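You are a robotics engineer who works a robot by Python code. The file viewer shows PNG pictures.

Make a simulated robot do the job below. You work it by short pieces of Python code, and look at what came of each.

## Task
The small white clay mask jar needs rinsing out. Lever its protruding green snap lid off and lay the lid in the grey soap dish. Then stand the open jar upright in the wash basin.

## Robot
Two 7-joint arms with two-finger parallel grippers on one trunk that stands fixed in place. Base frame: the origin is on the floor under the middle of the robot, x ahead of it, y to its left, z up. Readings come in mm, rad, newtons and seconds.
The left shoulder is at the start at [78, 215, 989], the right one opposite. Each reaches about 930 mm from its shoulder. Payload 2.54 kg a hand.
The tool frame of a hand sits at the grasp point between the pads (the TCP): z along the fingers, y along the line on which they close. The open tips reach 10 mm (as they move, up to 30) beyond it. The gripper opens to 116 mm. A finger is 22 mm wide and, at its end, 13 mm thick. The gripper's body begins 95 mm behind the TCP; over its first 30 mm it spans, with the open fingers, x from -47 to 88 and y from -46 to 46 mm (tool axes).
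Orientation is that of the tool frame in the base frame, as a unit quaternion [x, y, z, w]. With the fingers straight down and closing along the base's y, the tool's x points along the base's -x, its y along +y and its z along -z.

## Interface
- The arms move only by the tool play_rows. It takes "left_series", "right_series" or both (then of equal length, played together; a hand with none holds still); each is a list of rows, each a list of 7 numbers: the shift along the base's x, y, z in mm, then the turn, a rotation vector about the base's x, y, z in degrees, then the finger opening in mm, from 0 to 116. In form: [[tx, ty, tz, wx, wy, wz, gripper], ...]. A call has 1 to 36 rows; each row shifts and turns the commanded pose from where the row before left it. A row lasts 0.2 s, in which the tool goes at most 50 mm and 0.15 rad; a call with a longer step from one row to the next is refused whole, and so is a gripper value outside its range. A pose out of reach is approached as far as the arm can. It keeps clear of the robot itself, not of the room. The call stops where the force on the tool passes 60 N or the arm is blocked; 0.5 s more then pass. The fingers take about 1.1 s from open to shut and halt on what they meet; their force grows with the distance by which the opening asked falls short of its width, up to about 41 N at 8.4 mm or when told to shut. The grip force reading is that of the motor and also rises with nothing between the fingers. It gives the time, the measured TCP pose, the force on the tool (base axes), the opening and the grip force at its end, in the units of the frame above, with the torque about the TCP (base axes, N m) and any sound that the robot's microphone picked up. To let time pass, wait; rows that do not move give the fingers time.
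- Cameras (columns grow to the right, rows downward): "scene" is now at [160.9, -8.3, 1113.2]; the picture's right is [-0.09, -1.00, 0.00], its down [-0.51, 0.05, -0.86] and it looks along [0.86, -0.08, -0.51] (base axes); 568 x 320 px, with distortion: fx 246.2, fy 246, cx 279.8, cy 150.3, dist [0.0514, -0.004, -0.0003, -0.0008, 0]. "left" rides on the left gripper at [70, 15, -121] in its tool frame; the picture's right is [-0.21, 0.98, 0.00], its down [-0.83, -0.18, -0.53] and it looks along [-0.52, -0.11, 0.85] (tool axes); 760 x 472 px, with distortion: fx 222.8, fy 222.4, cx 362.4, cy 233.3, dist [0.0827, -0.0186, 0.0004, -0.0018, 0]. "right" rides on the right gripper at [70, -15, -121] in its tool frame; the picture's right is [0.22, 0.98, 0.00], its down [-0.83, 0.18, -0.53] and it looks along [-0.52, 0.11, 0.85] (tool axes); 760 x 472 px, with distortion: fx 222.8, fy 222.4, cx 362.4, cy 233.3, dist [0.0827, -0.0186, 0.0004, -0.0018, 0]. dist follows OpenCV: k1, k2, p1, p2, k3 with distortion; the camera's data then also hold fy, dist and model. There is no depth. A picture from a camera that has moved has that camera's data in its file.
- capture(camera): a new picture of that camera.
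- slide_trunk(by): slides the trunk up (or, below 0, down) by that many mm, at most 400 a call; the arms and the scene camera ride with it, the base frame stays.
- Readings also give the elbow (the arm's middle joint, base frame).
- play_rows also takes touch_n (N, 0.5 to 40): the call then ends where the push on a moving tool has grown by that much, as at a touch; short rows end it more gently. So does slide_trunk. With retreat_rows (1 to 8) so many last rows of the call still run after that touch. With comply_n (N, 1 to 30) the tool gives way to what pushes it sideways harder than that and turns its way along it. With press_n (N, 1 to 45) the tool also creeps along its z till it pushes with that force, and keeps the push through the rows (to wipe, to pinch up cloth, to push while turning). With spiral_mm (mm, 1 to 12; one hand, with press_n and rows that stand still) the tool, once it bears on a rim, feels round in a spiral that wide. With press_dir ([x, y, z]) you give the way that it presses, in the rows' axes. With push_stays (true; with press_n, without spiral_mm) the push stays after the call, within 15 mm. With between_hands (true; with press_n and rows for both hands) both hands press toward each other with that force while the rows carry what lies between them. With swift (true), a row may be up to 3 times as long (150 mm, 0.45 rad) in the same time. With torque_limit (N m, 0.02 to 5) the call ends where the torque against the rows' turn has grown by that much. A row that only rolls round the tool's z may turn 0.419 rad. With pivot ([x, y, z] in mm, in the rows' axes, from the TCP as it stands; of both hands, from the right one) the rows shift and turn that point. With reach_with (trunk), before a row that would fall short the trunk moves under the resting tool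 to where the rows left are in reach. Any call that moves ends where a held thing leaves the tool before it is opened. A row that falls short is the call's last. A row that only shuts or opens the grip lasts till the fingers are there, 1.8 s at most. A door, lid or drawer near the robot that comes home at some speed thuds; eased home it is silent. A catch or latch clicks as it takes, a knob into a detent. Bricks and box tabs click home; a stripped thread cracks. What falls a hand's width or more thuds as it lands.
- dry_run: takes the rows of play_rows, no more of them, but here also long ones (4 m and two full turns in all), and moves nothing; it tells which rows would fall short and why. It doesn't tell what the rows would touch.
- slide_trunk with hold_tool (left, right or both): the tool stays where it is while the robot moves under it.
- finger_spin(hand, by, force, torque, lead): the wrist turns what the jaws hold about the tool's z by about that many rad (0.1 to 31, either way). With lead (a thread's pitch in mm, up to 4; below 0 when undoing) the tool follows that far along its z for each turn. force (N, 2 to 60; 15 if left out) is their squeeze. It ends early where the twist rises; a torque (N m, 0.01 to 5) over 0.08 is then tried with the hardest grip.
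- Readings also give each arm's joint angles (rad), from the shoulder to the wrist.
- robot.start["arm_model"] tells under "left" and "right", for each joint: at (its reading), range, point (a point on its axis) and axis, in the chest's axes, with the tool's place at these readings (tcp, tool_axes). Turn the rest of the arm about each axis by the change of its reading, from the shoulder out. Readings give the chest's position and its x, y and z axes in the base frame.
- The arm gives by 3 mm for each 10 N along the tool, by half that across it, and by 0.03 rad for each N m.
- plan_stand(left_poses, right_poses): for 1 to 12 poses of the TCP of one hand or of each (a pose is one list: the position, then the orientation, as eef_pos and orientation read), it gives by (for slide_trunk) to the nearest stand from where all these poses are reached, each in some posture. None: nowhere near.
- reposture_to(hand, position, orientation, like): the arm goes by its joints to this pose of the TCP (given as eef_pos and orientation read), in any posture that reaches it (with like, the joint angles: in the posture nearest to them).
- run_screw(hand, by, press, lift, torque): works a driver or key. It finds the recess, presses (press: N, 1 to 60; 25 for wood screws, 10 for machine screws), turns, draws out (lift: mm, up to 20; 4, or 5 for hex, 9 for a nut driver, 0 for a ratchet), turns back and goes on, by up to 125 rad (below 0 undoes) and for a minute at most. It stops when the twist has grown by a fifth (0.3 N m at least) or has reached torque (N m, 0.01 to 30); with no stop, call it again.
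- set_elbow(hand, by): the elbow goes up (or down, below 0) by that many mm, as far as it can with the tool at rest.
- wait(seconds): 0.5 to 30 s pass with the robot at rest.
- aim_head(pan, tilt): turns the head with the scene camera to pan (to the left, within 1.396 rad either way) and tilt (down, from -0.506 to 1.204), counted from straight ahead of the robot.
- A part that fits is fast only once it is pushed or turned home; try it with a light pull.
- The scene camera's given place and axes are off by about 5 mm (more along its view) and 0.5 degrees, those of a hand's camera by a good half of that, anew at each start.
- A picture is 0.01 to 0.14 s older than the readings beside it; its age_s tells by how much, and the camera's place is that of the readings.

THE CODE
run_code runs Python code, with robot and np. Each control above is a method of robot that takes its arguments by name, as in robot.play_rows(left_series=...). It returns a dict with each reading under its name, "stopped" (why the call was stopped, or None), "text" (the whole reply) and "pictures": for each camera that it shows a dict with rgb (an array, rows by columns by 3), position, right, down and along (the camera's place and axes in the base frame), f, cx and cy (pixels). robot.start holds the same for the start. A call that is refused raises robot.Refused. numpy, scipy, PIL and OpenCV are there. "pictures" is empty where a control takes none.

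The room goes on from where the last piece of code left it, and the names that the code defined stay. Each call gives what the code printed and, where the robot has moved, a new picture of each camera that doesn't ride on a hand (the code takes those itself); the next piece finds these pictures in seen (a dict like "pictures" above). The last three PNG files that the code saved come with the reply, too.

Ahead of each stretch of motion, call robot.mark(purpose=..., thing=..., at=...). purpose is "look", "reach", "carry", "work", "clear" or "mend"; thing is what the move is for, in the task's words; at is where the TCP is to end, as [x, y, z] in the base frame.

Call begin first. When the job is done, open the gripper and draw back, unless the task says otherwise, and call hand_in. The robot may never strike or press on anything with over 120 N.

Request:
begin()

```text
The code runs in /workdir/runs/start0.
time: 0.0
left_eef_pos: [411.2, 249.9, 1067.8]
left_orientation: [0.0, 1.0, 0.0, 0.0]
left_force: [0.6, 0.2, 0.4]
left_ft_torque: [-0.01, 0.03, -0.01]
left_opening: 115.9
left_gripper_force: 0.1
left_joint angles: [-0.304, 2.293, 0.89, 1.803, 2.367, -1.784, 0.761]
left_elbow: [162.8, 466.4, 1221.1]
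right_eef_pos: [323.7, -78.8, 1079.1]
right_orientation: [0.001, 1.0, 0.0, 0.0]
right_force: [0.1, -0.2, -0.3]
right_ft_torque: [0.01, 0.0, -0.01]
right_opening: 116.0
right_gripper_force: 0.1
right_joint angles: [2.117, 0.546, -1.122, 1.918, -0.808, 2.011, -1.478]
right_elbow: [337.0, -384.4, 1157.4]
trunk travel left (down, up): [-226.0, 63.0]
chest position: [48.8, 0.4, 988.7]
chest axes: [[1.0, -0.0004, 0.0], [0.0004, 1.0, 0.0], [0.0, 0.0, 1.0]]
head pan, tilt: [-0.089, 0.534]
at 0 s; pictures: scene
```

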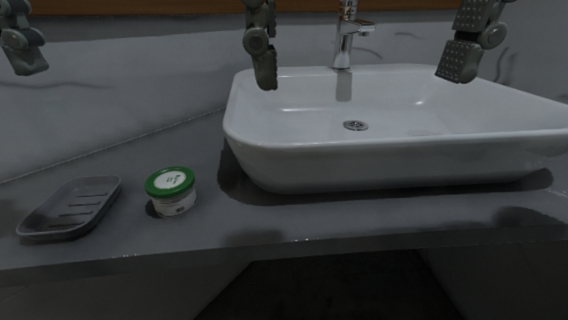

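```python
import cv2, json
from PIL import Image
def save(p,name,scale=1,crop=None):
    im=Image.fromarray(p['rgb'])
    if crop: im=im.crop(crop)
    im=im.resize((int(im.width*scale),int(im.height*scale)),Image.LANCZOS); im.save(name)
print(robot.start.keys())
print(robot.start['arm_model'])
P={}
for c in ['scene','left','right']:
    r=robot.capture(camera=c); P[c]=r['pictures'][c]
    print({k:v for k,v in P[c].items() if k!='rgb'})
save(P['scene'],'s.png',3); save(P['left'],'l.png',2); save(P['right'],'r.png',2)
```

```text
dict_keys(['stopped', 'text', 'time', 'left_eef_pos', 'left_orientation', 'left_force', 'left_ft_torque', 'left_opening', 'left_gripper_force', 'left_joint angles', 'left_elbow', 'right_eef_pos', 'right_orientation', 'right_force', 'right_ft_torque', 'right_opening', 'right_gripper_force', 'right_joint angles', 'right_elbow', 'trunk travel left (down, up)', 'chest position', 'chest axes', 'head pan, tilt', 'pictures', 'arm_model'])
{'left': {'at': [-0.30421, 2.29424, 0.88977, 1.80258, 2.36754, -1.78355, 0.76027], 'range': [[-1.15192, 2.96706], [-0.40143, 2.56563], [-2.56563, 2.56563], [0.03491, 2.51327], [-2.86234, 2.86234], [-2.00713, 2.00713], [-3.00197, 3.00197]], 'point': [[30.0, 150.6, 0.0], [30.0, 215.0, 0.0], [50.8, 293.7, 66.3], [114.9, 467.1, 228.4], [199.5, 406.1, 265.4], [363.4, 250.6, 314.4], [363.4, 250.5, 259.4]], 'axis': [[0.0, -1.0, 0.0], [0.9541, 0.0, -0.2996], [-0.1983, -0.7496, -0.6315], [0.5998, 0.4168, -0.683], [-0.7089, 0.6727, -0.212], [-0.6883, -0.7254, -0.0002], [-0.0007, 0.0004, 1.0]], 'slides': [False, False, False, False, False, False, False], 'tcp': [363.5, 250.5, 79.4], 'tool_axes': [[-1.0, -0.001, -0.0007], [-0.001, 1.0, -0.0004], [0.0007, -0.0004, -1.0]]}, 'right': {'at': [2.11691, 0.54716, -1.12225, 1.91829, -0.80721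, 2.00992, -1.47794], 'range': [[-1.15192, 2.96706], [-0.40143, 2.56563], [-2.56563, 2.56563], [0.03491, 2.51327], [-2.86234, 2.86234], [-2.00713, 2.00713], [-3.00197, 3.00197]], 'point': [[30.0, -150.6, 0.0], [30.0, -215.0, 0.0], [106.6, -269.6, 46.6], [289.0, -381.7, 167.5], [294.8, -288.2, 226.4], [275.4, -80.0, 325.0], [275.5, -79.9, 270.0]], 'axis': [[0.0, -1.0, 0.0], [0.5193, 0.0, -0.8546], [0.7298, -0.5202, 0.4435], [-0.6607, -0.3704, 0.6529], [-0.0836, 0.9007, 0.4263], [-0.9958, -0.0921, -0.0008], [0.0007, 0.0013, -1.0]], 'slides': [False, False, False, False, False, False, False], 'tcp': [275.6, -79.7, 90.0], 'tool_axes': [[-1.0, 0.0007, -0.0007], [0.0007, 1.0, 0.0013], [0.0007, 0.0013, -1.0]]}}
{'position': array([ 160.9,   -8.3, 1113.2]), 'right': array([-0.089, -0.996,  0.   ]), 'down': array([-0.5073,  0.0453, -0.8606]), 'along': array([ 0.8572, -0.0766, -0.5093]), 'f': 246.2, 'cx': 279.8, 'cy': 150.3, 'fy': 246.0, 'dist': array([ 0.0514, -0.004 , -0.0003, -0.0008,  0.    ]), 'model': 'radial', 'age_s': 0.023}
{'position': array([ 340.7,  265.7, 1189.2]), 'right': array([2.138e-01, 9.768e-01, 4.000e-04]), 'down': array([ 0.8249, -0.1807,  0.5356]), 'along': array([ 0.5232, -0.1142, -0.8444]), 'f': 222.8, 'cx': 362.4, 'cy': 233.3, 'fy': 222.4, 'dist': array([ 0.0827, -0.0186,  0.0004, -0.0018,  0.    ]), 'model': 'radial', 'age_s': 0.039}
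{'position': array([ 251.8,  -94.8, 1201.3]), 'right': array([-0.2155,  0.9765,  0.0021]), 'down': array([0.8256, 0.1811, 0.5344]), 'along': array([ 0.5215,  0.1169, -0.8452]), 'f': 222.8, 'cx': 362.4, 'cy': 233.3, 'fy': 222.4, 'dist': array([ 0.0827, -0.0186,  0.0004, -0.0018,  0.    ]), 'model': 'radial', 'age_s': 0.051}
at 0 s; pictures: s.png, l.png, r.png
```

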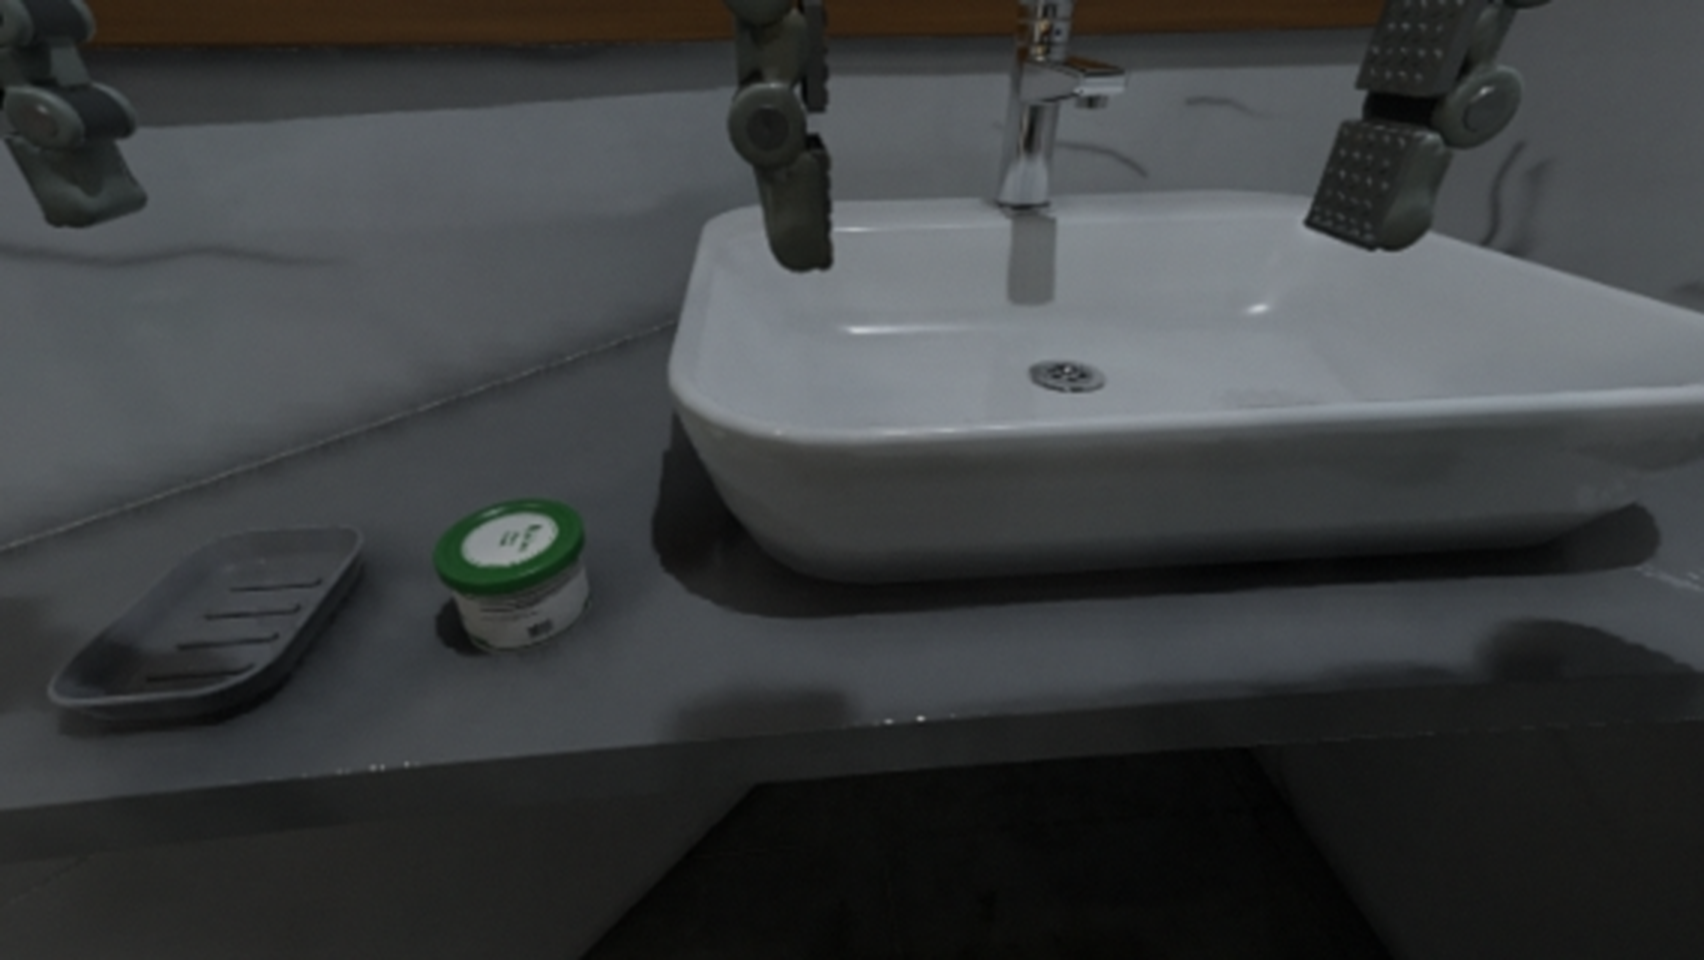

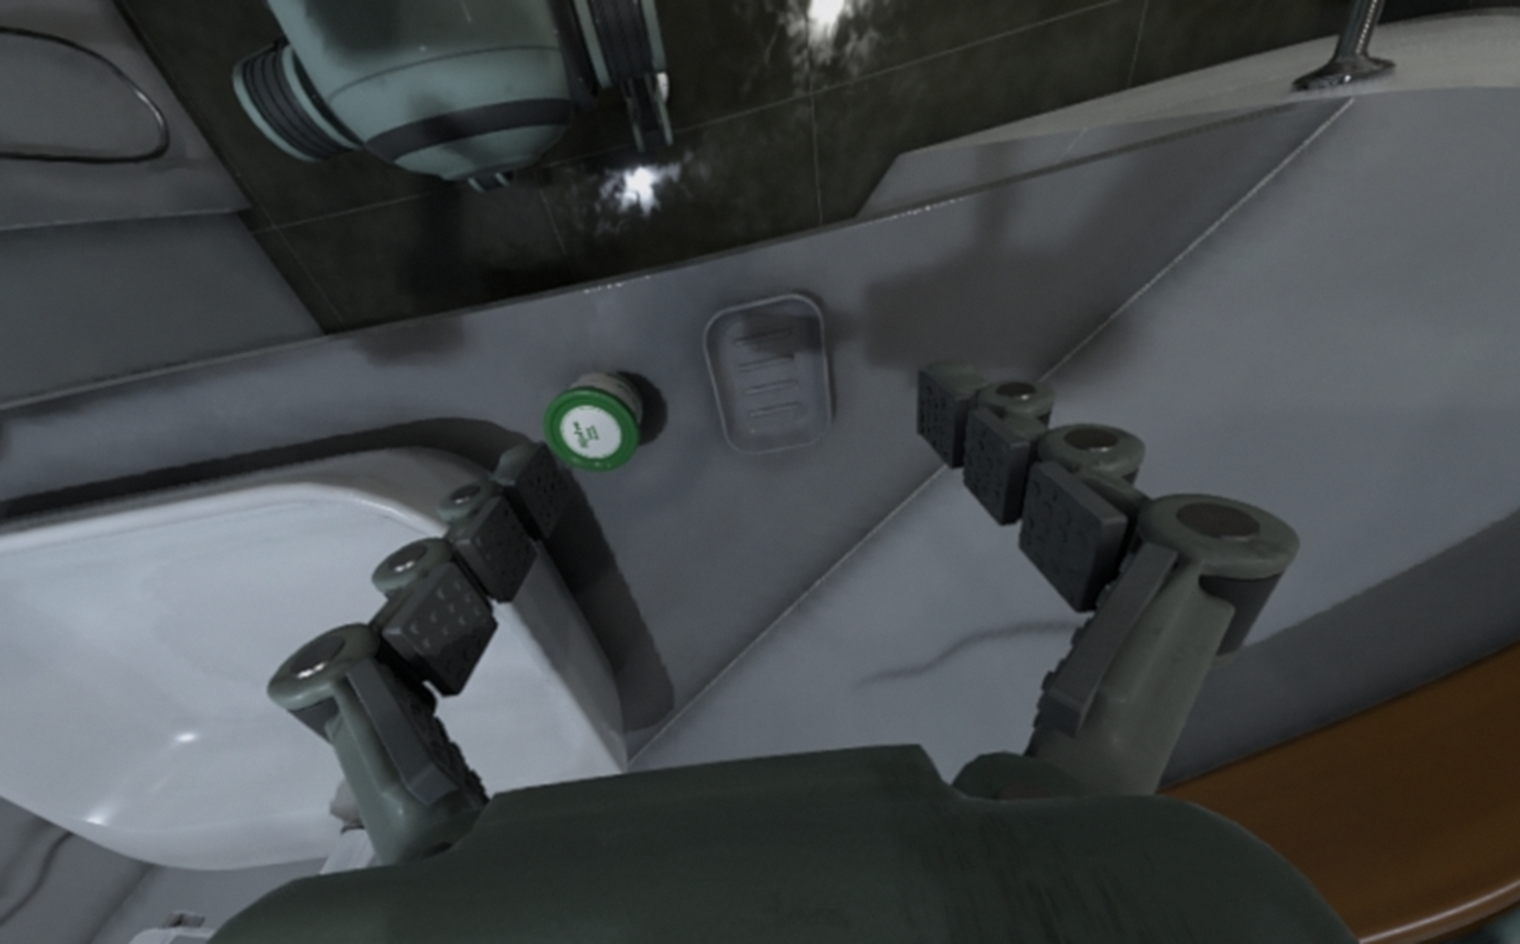

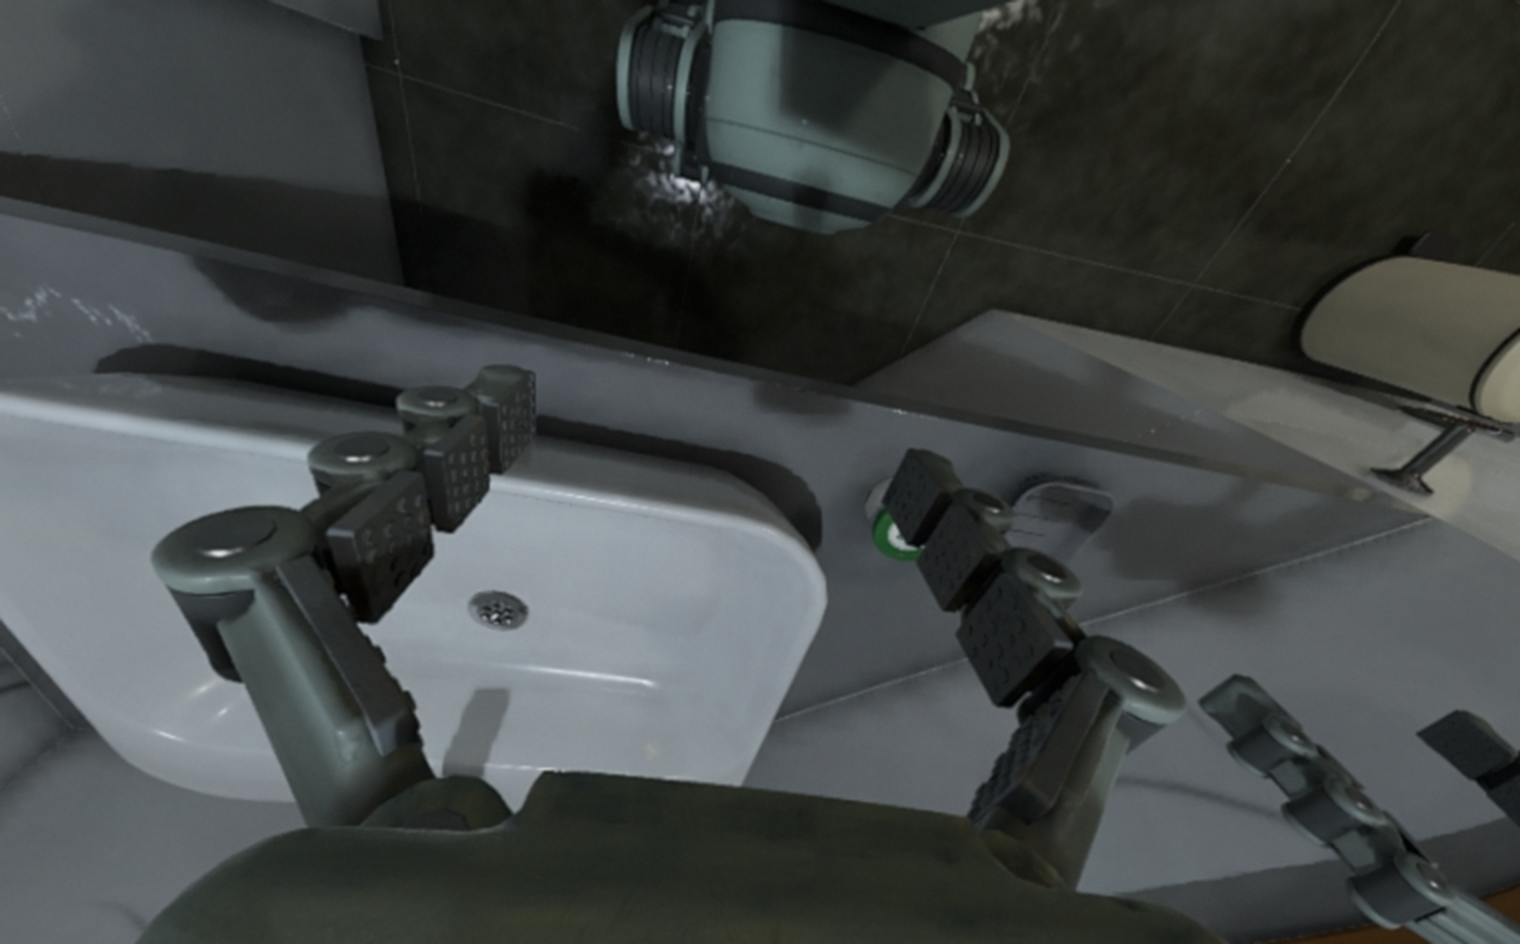

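```python
def Kof(p): return np.array([[p['f'],0,p['cx']],[0,p.get('fy',p['f']),p['cy']],[0,0,1.]])
def Rof(p): return np.array([p['right'],p['down'],p['along']],float)
def ray(p,u,v):
    x=cv2.undistortPointsIter(np.array([[[u,v]]],float),Kof(p),np.array(p['dist'],float),None,None,(3,100,1e-9))[0,0]
    d=Rof(p).T@np.array([x[0],x[1],1.]); return d/np.linalg.norm(d)
def proj(p,X):
    X=np.atleast_2d(np.array(X,float)); Xc=(X-p['position'])@Rof(p).T
    return cv2.projectPoints(Xc,np.zeros(3),np.zeros(3),Kof(p),np.array(p['dist'],float))[0][:,0]
def onz(p,u,v,z):
    d=ray(p,u,v); return p['position']+d*(z-p['position'][2])/d[2]
def tri(obs):
    A=np.zeros((3,3));b=np.zeros(3)
    for p,u,v in obs:
        d=ray(p,u,v);M=np.eye(3)-np.outer(d,d);A+=M;b+=M@p['position']
    X=np.linalg.solve(A,b)
    return X.round(1),[ (proj(p,X)[0]-[u,v]).round(1) for p,u,v in obs]
S,L,R_=P['scene'],P['left'],P['right']
print('lid',tri([(S,509/3-.33,540/3-.33),(L,591/2-.25,432/2-.25)]))
print('drain',tri([(S,1067/3-.33,376/3-.33),(R_,498/2-.25,610/2-.25)]))
save(S,'s.png',10,(130,150,220,230)); save(L,'l.png',10,(255,170,345,250)); save(R_,'r.png',8,(410,210,570,300))
```

```text
lid (array([476.5, 131. , 883.3]), [array([ 0.2, -0.3]), array([ 0.1, -0.3])])
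drain (array([ 718.6, -255.2,  845.3]), [array([1.1, 0.5]), array([1.1, 0.8])])
at 0 s; pictures: s.png, l.png, r.png
```

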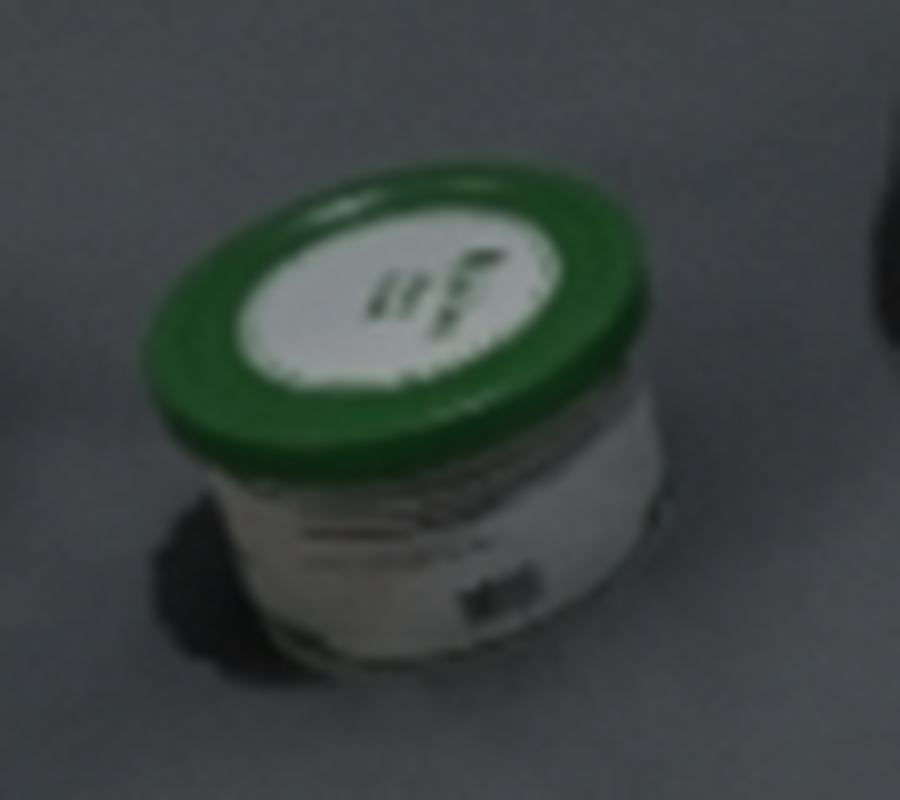

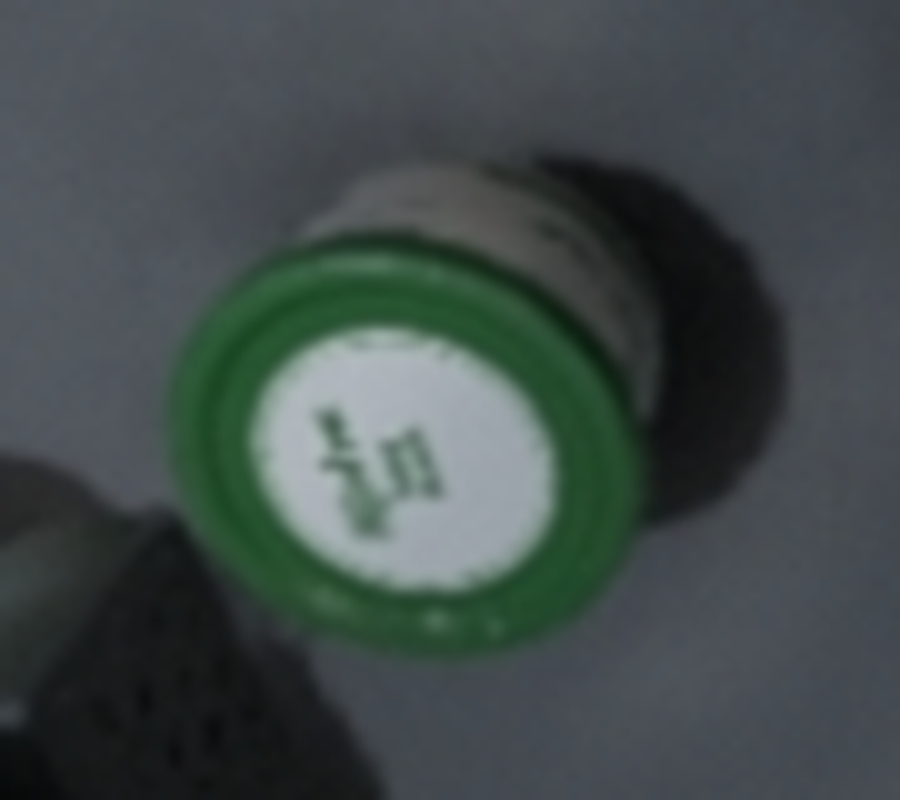

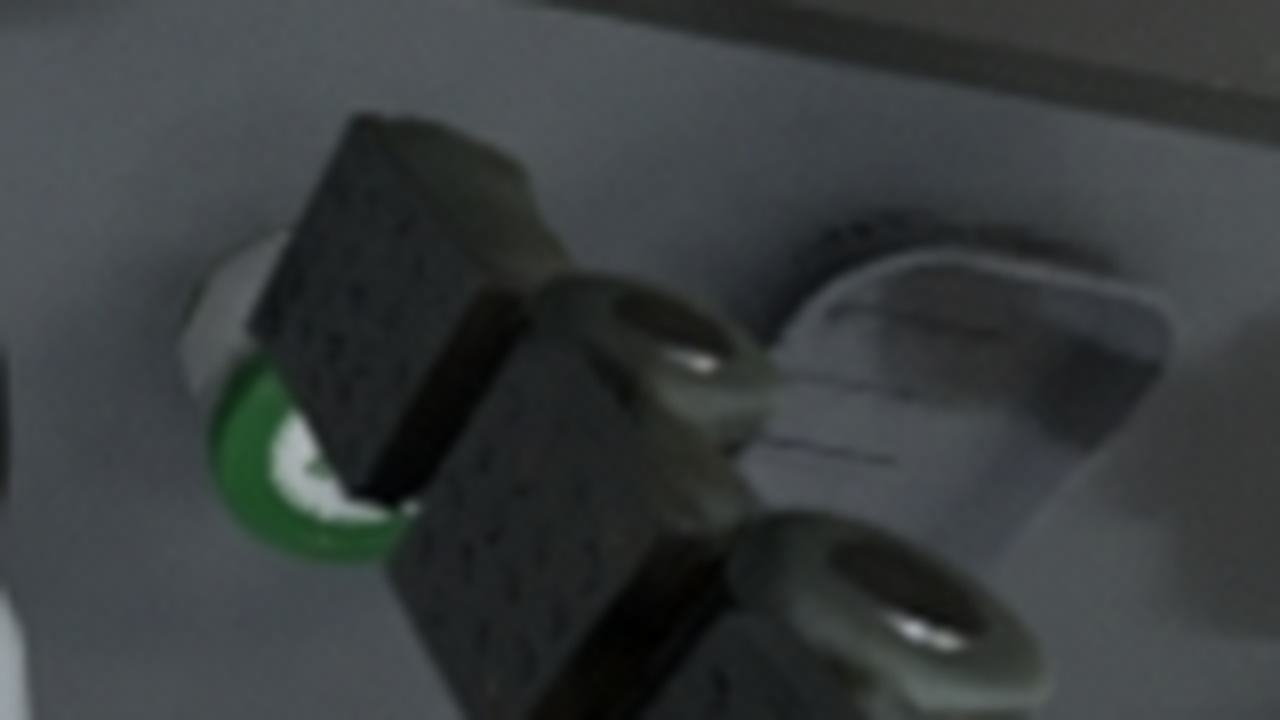

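```python
def s3(u,v): return (S,u/3-.33,v/3-.33)
def l2(u,v): return (L,u/2-.25,v/2-.25)
def r2(u,v): return (R_,u/2-.25,v/2-.25)
def sc(u,v): return (S,130+u/10-.45,150+v/10-.45)
def lc(u,v): return (L,255+u/10-.45,170+v/10-.45)
print('label c',tri([sc(400,296),lc(404,461)]))
for n,pts,z in [('lidS',[sc(143,360),sc(640,260),sc(450,160),sc(300,200),sc(190,275),sc(590,190)],882),('lidL',[lc(168,420),lc(642,490),lc(450,660),lc(300,615),lc(220,290),lc(590,610)],882)]:
    Q=np.array([onz(*p,z)[:2] for p in pts]); A=np.c_[2*Q,np.ones(len(Q))]; s=np.linalg.lstsq(A,(Q**2).sum(1),rcond=None)[0]; print(n,s[:2],np.sqrt(s[2]+s[0]**2+s[1]**2))
# counter edge
for z in [820,830,840,850]:
    print(z,'edge',[onz(*p,z)[:2].round() for p in [s3(0,810),s3(380,767),s3(920,719),s3(1700,672),l2(0,405),l2(620,285),l2(920,209),r2(0,197),r2(650,359),r2(900,411)]])
    print('  wall',[onz(*p,z)[:2].round() for p in [s3(0,550),s3(670,323),l2(630,765),l2(1350,102),r2(780,720),r2(1430,521)]])
    print('  bottom',[onz(*p,z)[:2].round() for p in [sc(290,650),sc(400,673),sc(540,630),sc(665,520),lc(480,160),lc(600,235),lc(660,340)]])
print('ribs',tri([s3(320,582),l2(748,418)]),tri([s3(232,589),l2(798,408)]),tri([s3(250,671),l2(736,346)]),tri([s3(148,680),l2(790,332)]))
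```

```text
label c (array([476.2, 130.6, 884.1]), [array([ 0.1, -0.1]), array([ 0. , -0.1])])
lidS [480.80052008 132.42489456] 34.271747661443754
lidL [477.65628162 130.34608756] 35.851933772267515
820 edge [array([395., 319.]), array([398., 176.]), array([399., -68.]), array([ 401., -461.]), array([ 382., -355.]), array([390., 172.]), array([389., 395.]), array([ 379., -571.]), array([ 392., -130.]), array([392., 103.])]
  wall [array([583., 467.]), array([948., 109.]), array([1091.,  -55.]), array([393., 646.]), array([915., 138.]), array([397., 666.])]
  bottom [array([470., 159.]), array([463., 141.]), array([470., 121.]), array([495., 106.]), array([453., 137.]), array([470., 152.]), array([491., 156.])]
830 edge [array([387., 308.]), array([390., 170.]), array([391., -66.]), array([ 393., -445.]), array([ 380., -338.]), array([389., 175.]), array([388., 391.]), array([ 376., -559.]), array([ 388., -129.]), array([388.,  98.])]
  wall [array([568., 450.]), array([921., 105.]), array([1071.,  -46.]), array([391., 636.]), array([897., 132.]), array([393., 646.])]
  bottom [array([459., 154.]), array([453., 135.]), array([460., 117.]), array([483., 102.]), array([450., 140.]), array([466., 155.]), array([487., 159.])]
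840 edge [array([379., 297.]), array([382., 164.]), array([383., -64.]), array([ 385., -430.]), array([ 379., -322.]), array([387., 177.]), array([387., 388.]), array([ 372., -546.]), array([ 385., -128.]), array([385.,  93.])]
  wall [array([554., 434.]), array([894., 101.]), array([1051.,  -37.]), array([390., 625.]), array([880., 126.]), array([390., 626.])]
  bottom [array([449., 148.]), array([442., 130.]), array([449., 112.]), array([472.,  99.]), array([447., 144.]), array([463., 158.]), array([483., 162.])]
850 edge [array([371., 286.]), array([373., 157.]), array([375., -62.]), array([ 376., -414.]), array([ 378., -305.]), array([386., 180.]), array([385., 384.]), array([ 369., -534.]), array([ 381., -127.]), array([381.,  88.])]
  wall [array([540., 418.]), array([868.,  97.]), array([1030.,  -28.]), array([389., 615.]), array([863., 120.]), array([386., 606.])]
  bottom [array([438., 142.]), array([432., 125.]), array([439., 108.]), array([461.,  95.]), array([444., 147.]), array([459., 161.]), array([479., 165.])]
ribs (array([511.7, 249.4, 837.4]), [array([ 0.9, -0.9]), array([ 0.4, -0.9])]) (array([511.8, 293.2, 836.5]), [array([ 1.2, -1. ]), array([ 0.5, -1.1])]) (array([449.2, 251.3, 834.6]), [array([ 0.7, -0.6]), array([ 0.2, -0.6])]) (array([448.2, 294.5, 834.4]), [array([ 0.3, -0.2]), array([ 0.1, -0.2])])
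at 0 s; pictures: none, as the robot has not moved
```

```python
from PIL import ImageDraw
def ortho(p,z,x0,x1,y0,y1,res):
    xs=np.arange(x1,x0,-res); ys=np.arange(y1,y0,-res)
    X,Y=np.meshgrid(xs,ys,indexing='ij'); W=np.c_[X.ravel(),Y.ravel(),np.full(X.size,z)]
    uv=proj(p,W).astype(np.float32)
    im=cv2.remap(p['rgb'],uv[:,0].reshape(X.shape),uv[:,1].reshape(X.shape),cv2.INTER_CUBIC)
    im=(255*(im/255.)**0.7).astype(np.uint8)
    I=Image.fromarray(im); d=ImageDraw.Draw(I); st=100 if res>0.6 else 20
    for x in range(int(np.ceil(x0/st)*st),x1,st):
        for y in range(int(np.ceil(y0/st)*st),y1,st):
            u,v=(y1-y)/res,(x1-x)/res; d.ellipse([u-1,v-1,u+1,v+1],fill='red')
        d.text((0,(x1-x)/res),str(x),fill='yellow')
    for y in range(int(np.ceil(y0/st)*st),y1,st): d.text(((y1-y)/res,0),str(y),fill='yellow')
    return np.array(I)
for z in [920,930,940,950,960]:
    print(z,[onz(*p,z)[:2].round() for p in [s3(900,432),s3(1400,402),s3(675,380),s3(705,230),r2(600,497),r2(100,405),r2(824,600),r2(745,780),l2(100,520),l2(620,750)]])
for z in [845,850,855,860]:
    print('dish',z,[onz(*p,z)[:2].round() for p in [s3(130,701),s3(290,529),s3(320,605),s3(135,608),l2(760,301),l2(785,448),l2(715,385),l2(826,360)]])
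Image.fromarray(np.hstack([ortho(S,852,390,580,80,350,.35),ortho(L,852,390,580,80,350,.35)])).save('a.png')
Image.fromarray(np.hstack([ortho(S,945,380,950,-600,100,.9),ortho(R_,945,380,950,-600,100,.9)])).save('b.png')
print('tip R',tri([s3(1372,250),r2(535,372)]),tri([s3(1305,224),r2(535,432)]),tri([s3(1410,135),r2(500,403)]),tri([s3(1340,122),r2(500,472)]))
print('knuckle',tri([s3(1485,102),r2(437,401)]),tri([s3(765,125),r2(985,503)]))
```

```text
920 [array([504., -71.]), array([ 513., -356.]), array([581.,  56.]), array([946.,  61.]), array([ 473., -145.]), array([ 464., -451.]), array([546.,  63.]), array([878.,  70.]), array([ 456., -209.]), array([854.,  32.])]
930 [array([486., -68.]), array([ 495., -338.]), array([559.,  52.]), array([905.,  58.]), array([ 465., -143.]), array([ 457., -438.]), array([536.,  57.]), array([856.,  64.]), array([ 452., -191.]), array([835.,  40.])]
940 [array([469., -65.]), array([ 476., -320.]), array([538.,  49.]), array([864.,  54.]), array([ 457., -141.]), array([ 449., -426.]), array([525.,  52.]), array([834.,  58.]), array([ 448., -174.]), array([816.,  49.])]
950 [array([451., -61.]), array([ 458., -302.]), array([516.,  46.]), array([824.,  51.]), array([ 449., -139.]), array([ 442., -413.]), array([515.,  46.]), array([811.,  53.]), array([ 444., -156.]), array([797.,  58.])]
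960 [array([433., -58.]), array([ 440., -284.]), array([494.,  43.]), array([783.,  47.]), array([ 441., -137.]), array([ 434., -400.]), array([504.,  40.]), array([789.,  47.]), array([ 439., -139.]), array([778.,  66.])]
dish 845 [array([425., 282.]), array([552., 284.]), array([481., 233.]), array([489., 322.]), array([418., 275.]), array([546., 275.]), array([474., 228.]), array([473., 318.])]
dish 850 [array([420., 277.]), array([545., 278.]), array([475., 229.]), array([482., 316.]), array([417., 275.]), array([543., 275.]), array([473., 229.]), array([471., 317.])]
dish 855 [array([415., 271.]), array([537., 273.]), array([469., 224.]), array([476., 310.]), array([416., 275.]), array([540., 275.]), array([471., 229.]), array([469., 317.])]
dish 860 [array([410., 266.]), array([530., 267.]), array([463., 220.]), array([470., 304.]), array([415., 275.]), array([537., 275.]), array([469., 230.]), array([467., 316.])]
tip R (array([ 314.4, -140.1, 1066.6]), [array([2.6, 0.4]), array([1.8, 1.8])]) (array([ 336.1, -139.8, 1066.9]), [array([3.1, 0.6]), array([2.4, 2.2])]) (array([ 315.4, -140.6, 1089.4]), [array([4.5, 0.3]), array([3.5, 3.1])]) (array([ 338.3, -141.8, 1089.1]), [array([3.6, 0.5]), array([3.1, 2.6])])
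knuckle (array([ 315. , -153. , 1095.1]), [array([4.7, 0. ]), array([3.9, 3.2])]) (array([ 311.9,   -6.6, 1096. ]), [array([-2.3, -2.2]), array([-2.8, -1.7])])
at 0 s; pictures: a.png, b.png
```

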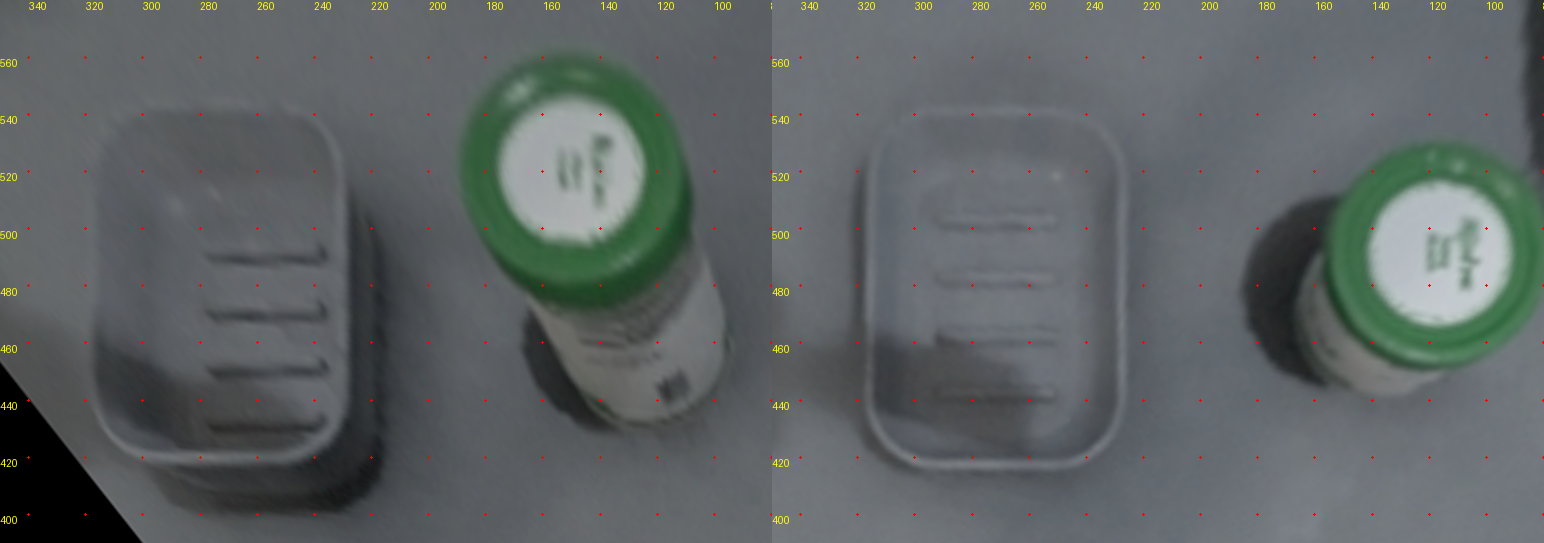

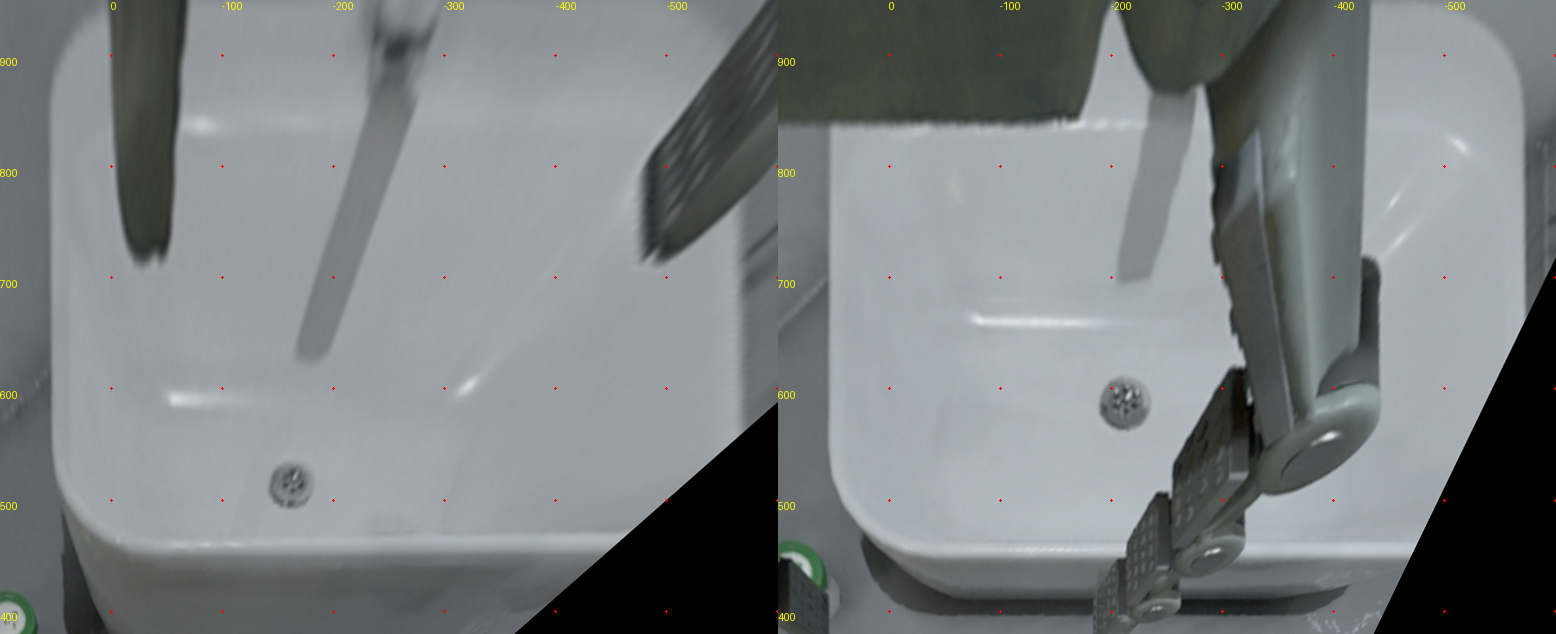

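```python
from scipy.spatial.transform import Rotation as Rot, Slerp
st=robot.start
def pose(r,h): return np.array(r[h+'_eef_pos'],float),Rot.from_quat(r[h+'_orientation'])
def toolpt(p,r,h,u,v,axis,val):
    t,Q=pose(r,h); o=Q.inv().apply(p['position']-t); d=Q.inv().apply(ray(p,u,v)); return (o+d*(val-o[axis])/d[axis]).round(1)
for n,uv,x in [('tip a',(919,370),11),('tip b',(919,432),-11),('pad1 top a',(955,400),11),('pad1 top b',(952,467),-11),('k1',(1016,391),11),('k2',(1090,440),12),('k3',(1218,520),13),('k3out',(1297,545),13),('base',(1030,800),13),('tip2a',(541,445),11)]:
    print(n,toolpt(L,st,'left',uv[0]/2-.25,uv[1]/2-.25,0,x))
def Rside(yaw,phi):
    y,p=np.radians([yaw,phi]); a=np.array([np.cos(y),np.sin(y),0]); Z=np.array([0,0,1.])
    z=a*np.cos(p)-Z*np.sin(p); x=a*np.sin(p)+Z*np.cos(p); return Rot.from_matrix(np.c_[x,np.cross(z,x),z])
def Rtop(yaw,th):
    y,p=np.radians([yaw,th]); a=np.array([np.cos(y),np.sin(y),0]); Z=np.array([0,0,1.])
    z=-a*np.sin(p)-Z*np.cos(p); x=-a*np.cos(p)+Z*np.sin(p); return Rot.from_matrix(np.c_[x,np.cross(z,x),z])
def row(p0,Q0,p1,Q1,g): return [*map(float,np.array(p1)-p0),*map(float,(Q1*Q0.inv()).as_rotvec(degrees=True)),float(g)]
pr,Qr=pose(st,'right'); pl,Ql=pose(st,'left')
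Qg=Rside(25,25); J=np.array([477,131,852.]); zg=Qg.apply([0,0,1])
print(row(pr,Qr,J-90*zg,Qg,90))
print(robot.dry_run(right_series=[row(pr,Qr,J-90*zg,Qg,90),row(J-90*zg,Qg,J-10*zg,Qg,90)])['text'])
print(robot.dry_run(left_series=[row(pl,Ql,[482,133,893],Rtop(25,15),90)])['text'])
print('frame',[onz(*p,z).round() for z in [1080,1090,1100] for p in [l2(1170,790),l2(1519,640)]])
for u,v in [(100,52),(700,42)]:
    p=s3(u,v); d=ray(*p); o=S['position']; print(o+d*(1000-o[0]-o[1])/(d[0]+d[1]))
for u,v in [(1170,790),(1519,640),(1350,925),(1519,880)]:
    p=l2(u,v); d=ray(*p); o=L['position']; print(o+d*(1000-o[0]-o[1])/(d[0]+d[1]))
print('tap',onz(*s3(1024,205),950))
```

```text
tip a [11.  62.4  9.1]
tip b [-11.   63.    9.7]
pad1 top a [ 11.   63.3 -13.5]
pad1 top b [-11.   64.3 -12.2]
k1 [ 11.   76.9 -14.9]
k2 [ 12.   76.3 -41.7]
k3 [ 13.   76.4 -67.5]
k3out [ 13.   80.3 -73.7]
base [ 13.   33.8 -99.9]
tip2a [ 11.  -59.9   9.5]
[79.37455756410571, 175.328000059646, -189.06435644333692, 84.7925596453309, 18.709117634035444, -133.03865692161418, 90.0]
right hand would fall short: row 1, 2 (row 1: joint 4 at its end (1 is at the shoulder); short by 97.0 mm and 0.995 rad; another posture of the arm reaches the last pose; with reach_with the robot looks for a place from which the rows are in reach)
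every row is in reach
frame [array([ 630.,  418., 1080.]), array([ 538.,  507., 1080.]), array([ 604.,  404., 1090.]), array([ 520.,  485., 1090.]), array([ 577.,  390., 1100.]), array([ 501.,  463., 1100.])]
[ 658.53232987  341.46767013 1085.01761731]
[ 950.32442434   49.67557566 1086.08513374]
[ 598.55881112  401.44118888 1092.00118791]
[ 517.53093259  482.46906741 1091.0928543 ]
[ 583.70652106  416.29347894 1137.49022018]
[ 552.10967677  447.89032323 1141.07952441]
tap [ 892.49569693 -254.18834563  950.        ]
at 0 s; pictures: scene
```

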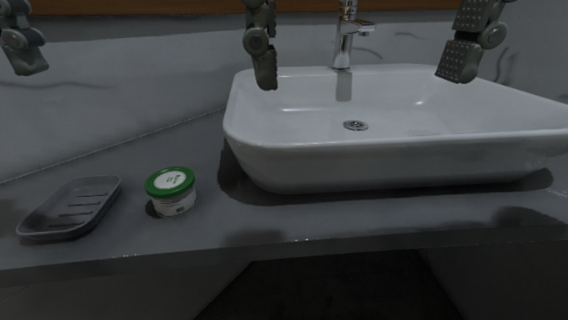

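```python
from scipy.optimize import least_squares
AM=st['arm_model']; CH=np.array(st['chest position'],float)
def fk(h,q,ch=None):
    ch=CH if ch is None else ch
    m=AM[h]; Rm=np.eye(3); t=np.zeros(3); pts=[]
    for i in range(7):
        p=np.array(m['point'][i]); a=np.array(m['axis'][i]); a=a/np.linalg.norm(a)
        pts.append(Rm@p+t+ch)
        Ri=Rot.from_rotvec(a*(q[i]-m['at'][i])).as_matrix()
        t=Rm@(p-Ri@p)+t; Rm=Rm@Ri
    return Rm@np.array(m['tcp'])+t+ch, Rot.from_matrix(Rm@np.array(m['tool_axes']).T), np.array(pts)
def ik(h,p,Q,q0,w=0.5,ch=None):
    rg=np.array(AM[h]['range']); q0=np.clip(q0,rg[:,0]+.011,rg[:,1]-.011)
    def f(q):
        a,B,_=fk(h,q,ch); return np.r_[a-p,200*(B*Q.inv()).as_rotvec(),w*(q-q0)]
    s=least_squares(f,q0,bounds=(rg[:,0]+.01,rg[:,1]-.01)); return s.x,np.linalg.norm(s.fun[:6])
np.set_printoptions(precision=2,suppress=True,linewidth=160)
q0=np.array(st['right_joint angles'])
rng=np.random.default_rng(0)
for tgt,Q in [(J-10*zg,Qg),(J-80*zg,Qg),(np.array([640,-140,870.]),Rside(75,25))]:
    print('target',tgt)
    for k in range(12):
        q=q0.copy(); q[4:]=rng.uniform(-2.5,2.5,3); 
        q,e=ik('right',tgt,Q,q,w=np.array([3,3,3,.1,.1,.1,.1]))
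        if e<1: print(q,fk('right',q)[2][[3,5]].round().tolist())
```

```text
target [468.79 127.17 856.23]
[ 1.64  0.2  -1.73  2.29  0.4  -1.58 -1.39] [[425.0, -264.0, 1010.0], [276.0, 37.0, 956.0]]
[ 1.64  0.2  -1.74  2.29 -2.74  1.58  1.75] [[425.0, -264.0, 1010.0], [276.0, 37.0, 956.0]]
[ 1.64  0.2  -1.74  2.29 -2.74  1.58  1.75] [[425.0, -264.0, 1010.0], [276.0, 37.0, 956.0]]
[ 1.64  0.2  -1.74  2.29  0.4  -1.58 -1.39] [[425.0, -264.0, 1011.0], [276.0, 37.0, 956.0]]
[ 1.64  0.2  -1.73  2.29 -2.74  1.58  1.75] [[425.0, -264.0, 1010.0], [276.0, 37.0, 956.0]]
[ 1.64  0.2  -1.73  2.29  0.4  -1.58 -1.39] [[425.0, -264.0, 1010.0], [276.0, 37.0, 956.0]]
[ 1.64  0.2  -1.73  2.29 -2.74  1.58  1.75] [[425.0, -264.0, 1010.0], [276.0, 37.0, 956.0]]
[ 0.46 -0.1  -0.98  2.29  2.85  1.66  0.5 ] [[242.0, -164.0, 683.0], [276.0, 37.0, 955.0]]
[ 1.64  0.2  -1.74  2.29  0.4  -1.58 -1.39] [[425.0, -264.0, 1010.0], [276.0, 37.0, 956.0]]
[ 1.64  0.2  -1.74  2.29  0.4  -1.58 -1.39] [[425.0, -264.0, 1011.0], [276.0, 37.0, 956.0]]
target [411.29 100.36 885.81]
[ 1.76  0.17 -1.69  2.47 -2.61  1.73  1.87] [[421.0, -255.0, 1051.0], [218.0, 10.0, 985.0]]
[ 1.76  0.17 -1.69  2.47 -2.61  1.73  1.87] [[422.0, -255.0, 1051.0], [218.0, 10.0, 985.0]]
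[ 1.76  0.17 -1.69  2.47  0.54 -1.73 -1.27] [[421.0, -255.0, 1051.0], [218.0, 10.0, 985.0]]
[ 1.76  0.17 -1.69  2.47  0.54 -1.73 -1.27] [[421.0, -255.0, 1051.0], [218.0, 10.0, 985.0]]
[ 1.76  0.17 -1.69  2.47 -2.61  1.73  1.87] [[421.0, -255.0, 1051.0], [218.0, 10.0, 985.0]]
[ 1.76  0.17 -1.69  2.47  0.54 -1.73 -1.27] [[421.0, -255.0, 1051.0], [218.0, 10.0, 985.0]]
[ 1.76  0.17 -1.69  2.47  0.54 -1.73 -1.27] [[422.0, -255.0, 1051.0], [218.0, 10.0, 985.0]]
[ 1.76  0.17 -1.69  2.47  0.54 -1.73 -1.27] [[422.0, -255.0, 1050.0], [218.0, 10.0, 985.0]]
[ 1.76  0.17 -1.69  2.47  0.54 -1.73 -1.27] [[421.0, -255.0, 1051.0], [218.0, 10.0, 985.0]]
[ 1.76  0.17 -1.69  2.47 -2.61  1.73  1.87] [[422.0, -255.0, 1050.0], [218.0, 10.0, 985.0]]
[ 1.76  0.17 -1.69  2.47 -2.61  1.73  1.87] [[421.0, -255.0, 1051.0], [218.0, 10.0, 985.0]]
target [ 640. -140.  870.]
[ 1.51  1.01 -1.54  1.54 -0.6   0.86 -1.19] [[282.0, -500.0, 978.0], [585.0, -346.0, 969.0]]
[ 1.51  1.01 -1.54  1.54 -0.6   0.86 -1.19] [[282.0, -500.0, 978.0], [585.0, -346.0, 969.0]]
[ 1.51  1.01 -1.55  1.54  2.54 -0.86  1.95] [[282.0, -500.0, 978.0], [585.0, -346.0, 969.0]]
[ 1.51  1.01 -1.54  1.54 -0.6   0.86 -1.19] [[282.0, -500.0, 978.0], [585.0, -346.0, 969.0]]
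[ 1.51  1.01 -1.54  1.54 -0.6   0.86 -1.19] [[282.0, -500.0, 978.0], [585.0, -346.0, 969.0]]
[ 1.51  1.01 -1.54  1.54  2.54 -0.86  1.95] [[282.0, -500.0, 978.0], [585.0, -346.0, 969.0]]
[ 1.52  1.01 -1.55  1.54 -0.6   0.86 -1.19] [[282.0, -500.0, 978.0], [585.0, -346.0, 969.0]]
[ 1.51  1.01 -1.54  1.54  2.54 -0.86  1.95] [[282.0, -500.0, 978.0], [585.0, -346.0, 969.0]]
[ 1.51  1.01 -1.54  1.54 -0.6   0.86 -1.19] [[282.0, -500.0, 977.0], [585.0, -346.0, 969.0]]
[ 1.52  1.01 -1.55  1.54 -0.6   0.86 -1.19] [[282.0, -500.0, 978.0], [585.0, -346.0, 969.0]]
[ 1.51  1.01 -1.55  1.54 -0.6   0.86 -1.19] [[282.0, -500.0, 978.0], [585.0, -346.0, 969.0]]
[ 1.51  1.01 -1.54  1.54  2.54 -0.86  1.95] [[282.0, -500.0, 978.0], [585.0, -346.0, 969.0]]
at 0 s; pictures: none, as the robot has not moved
```

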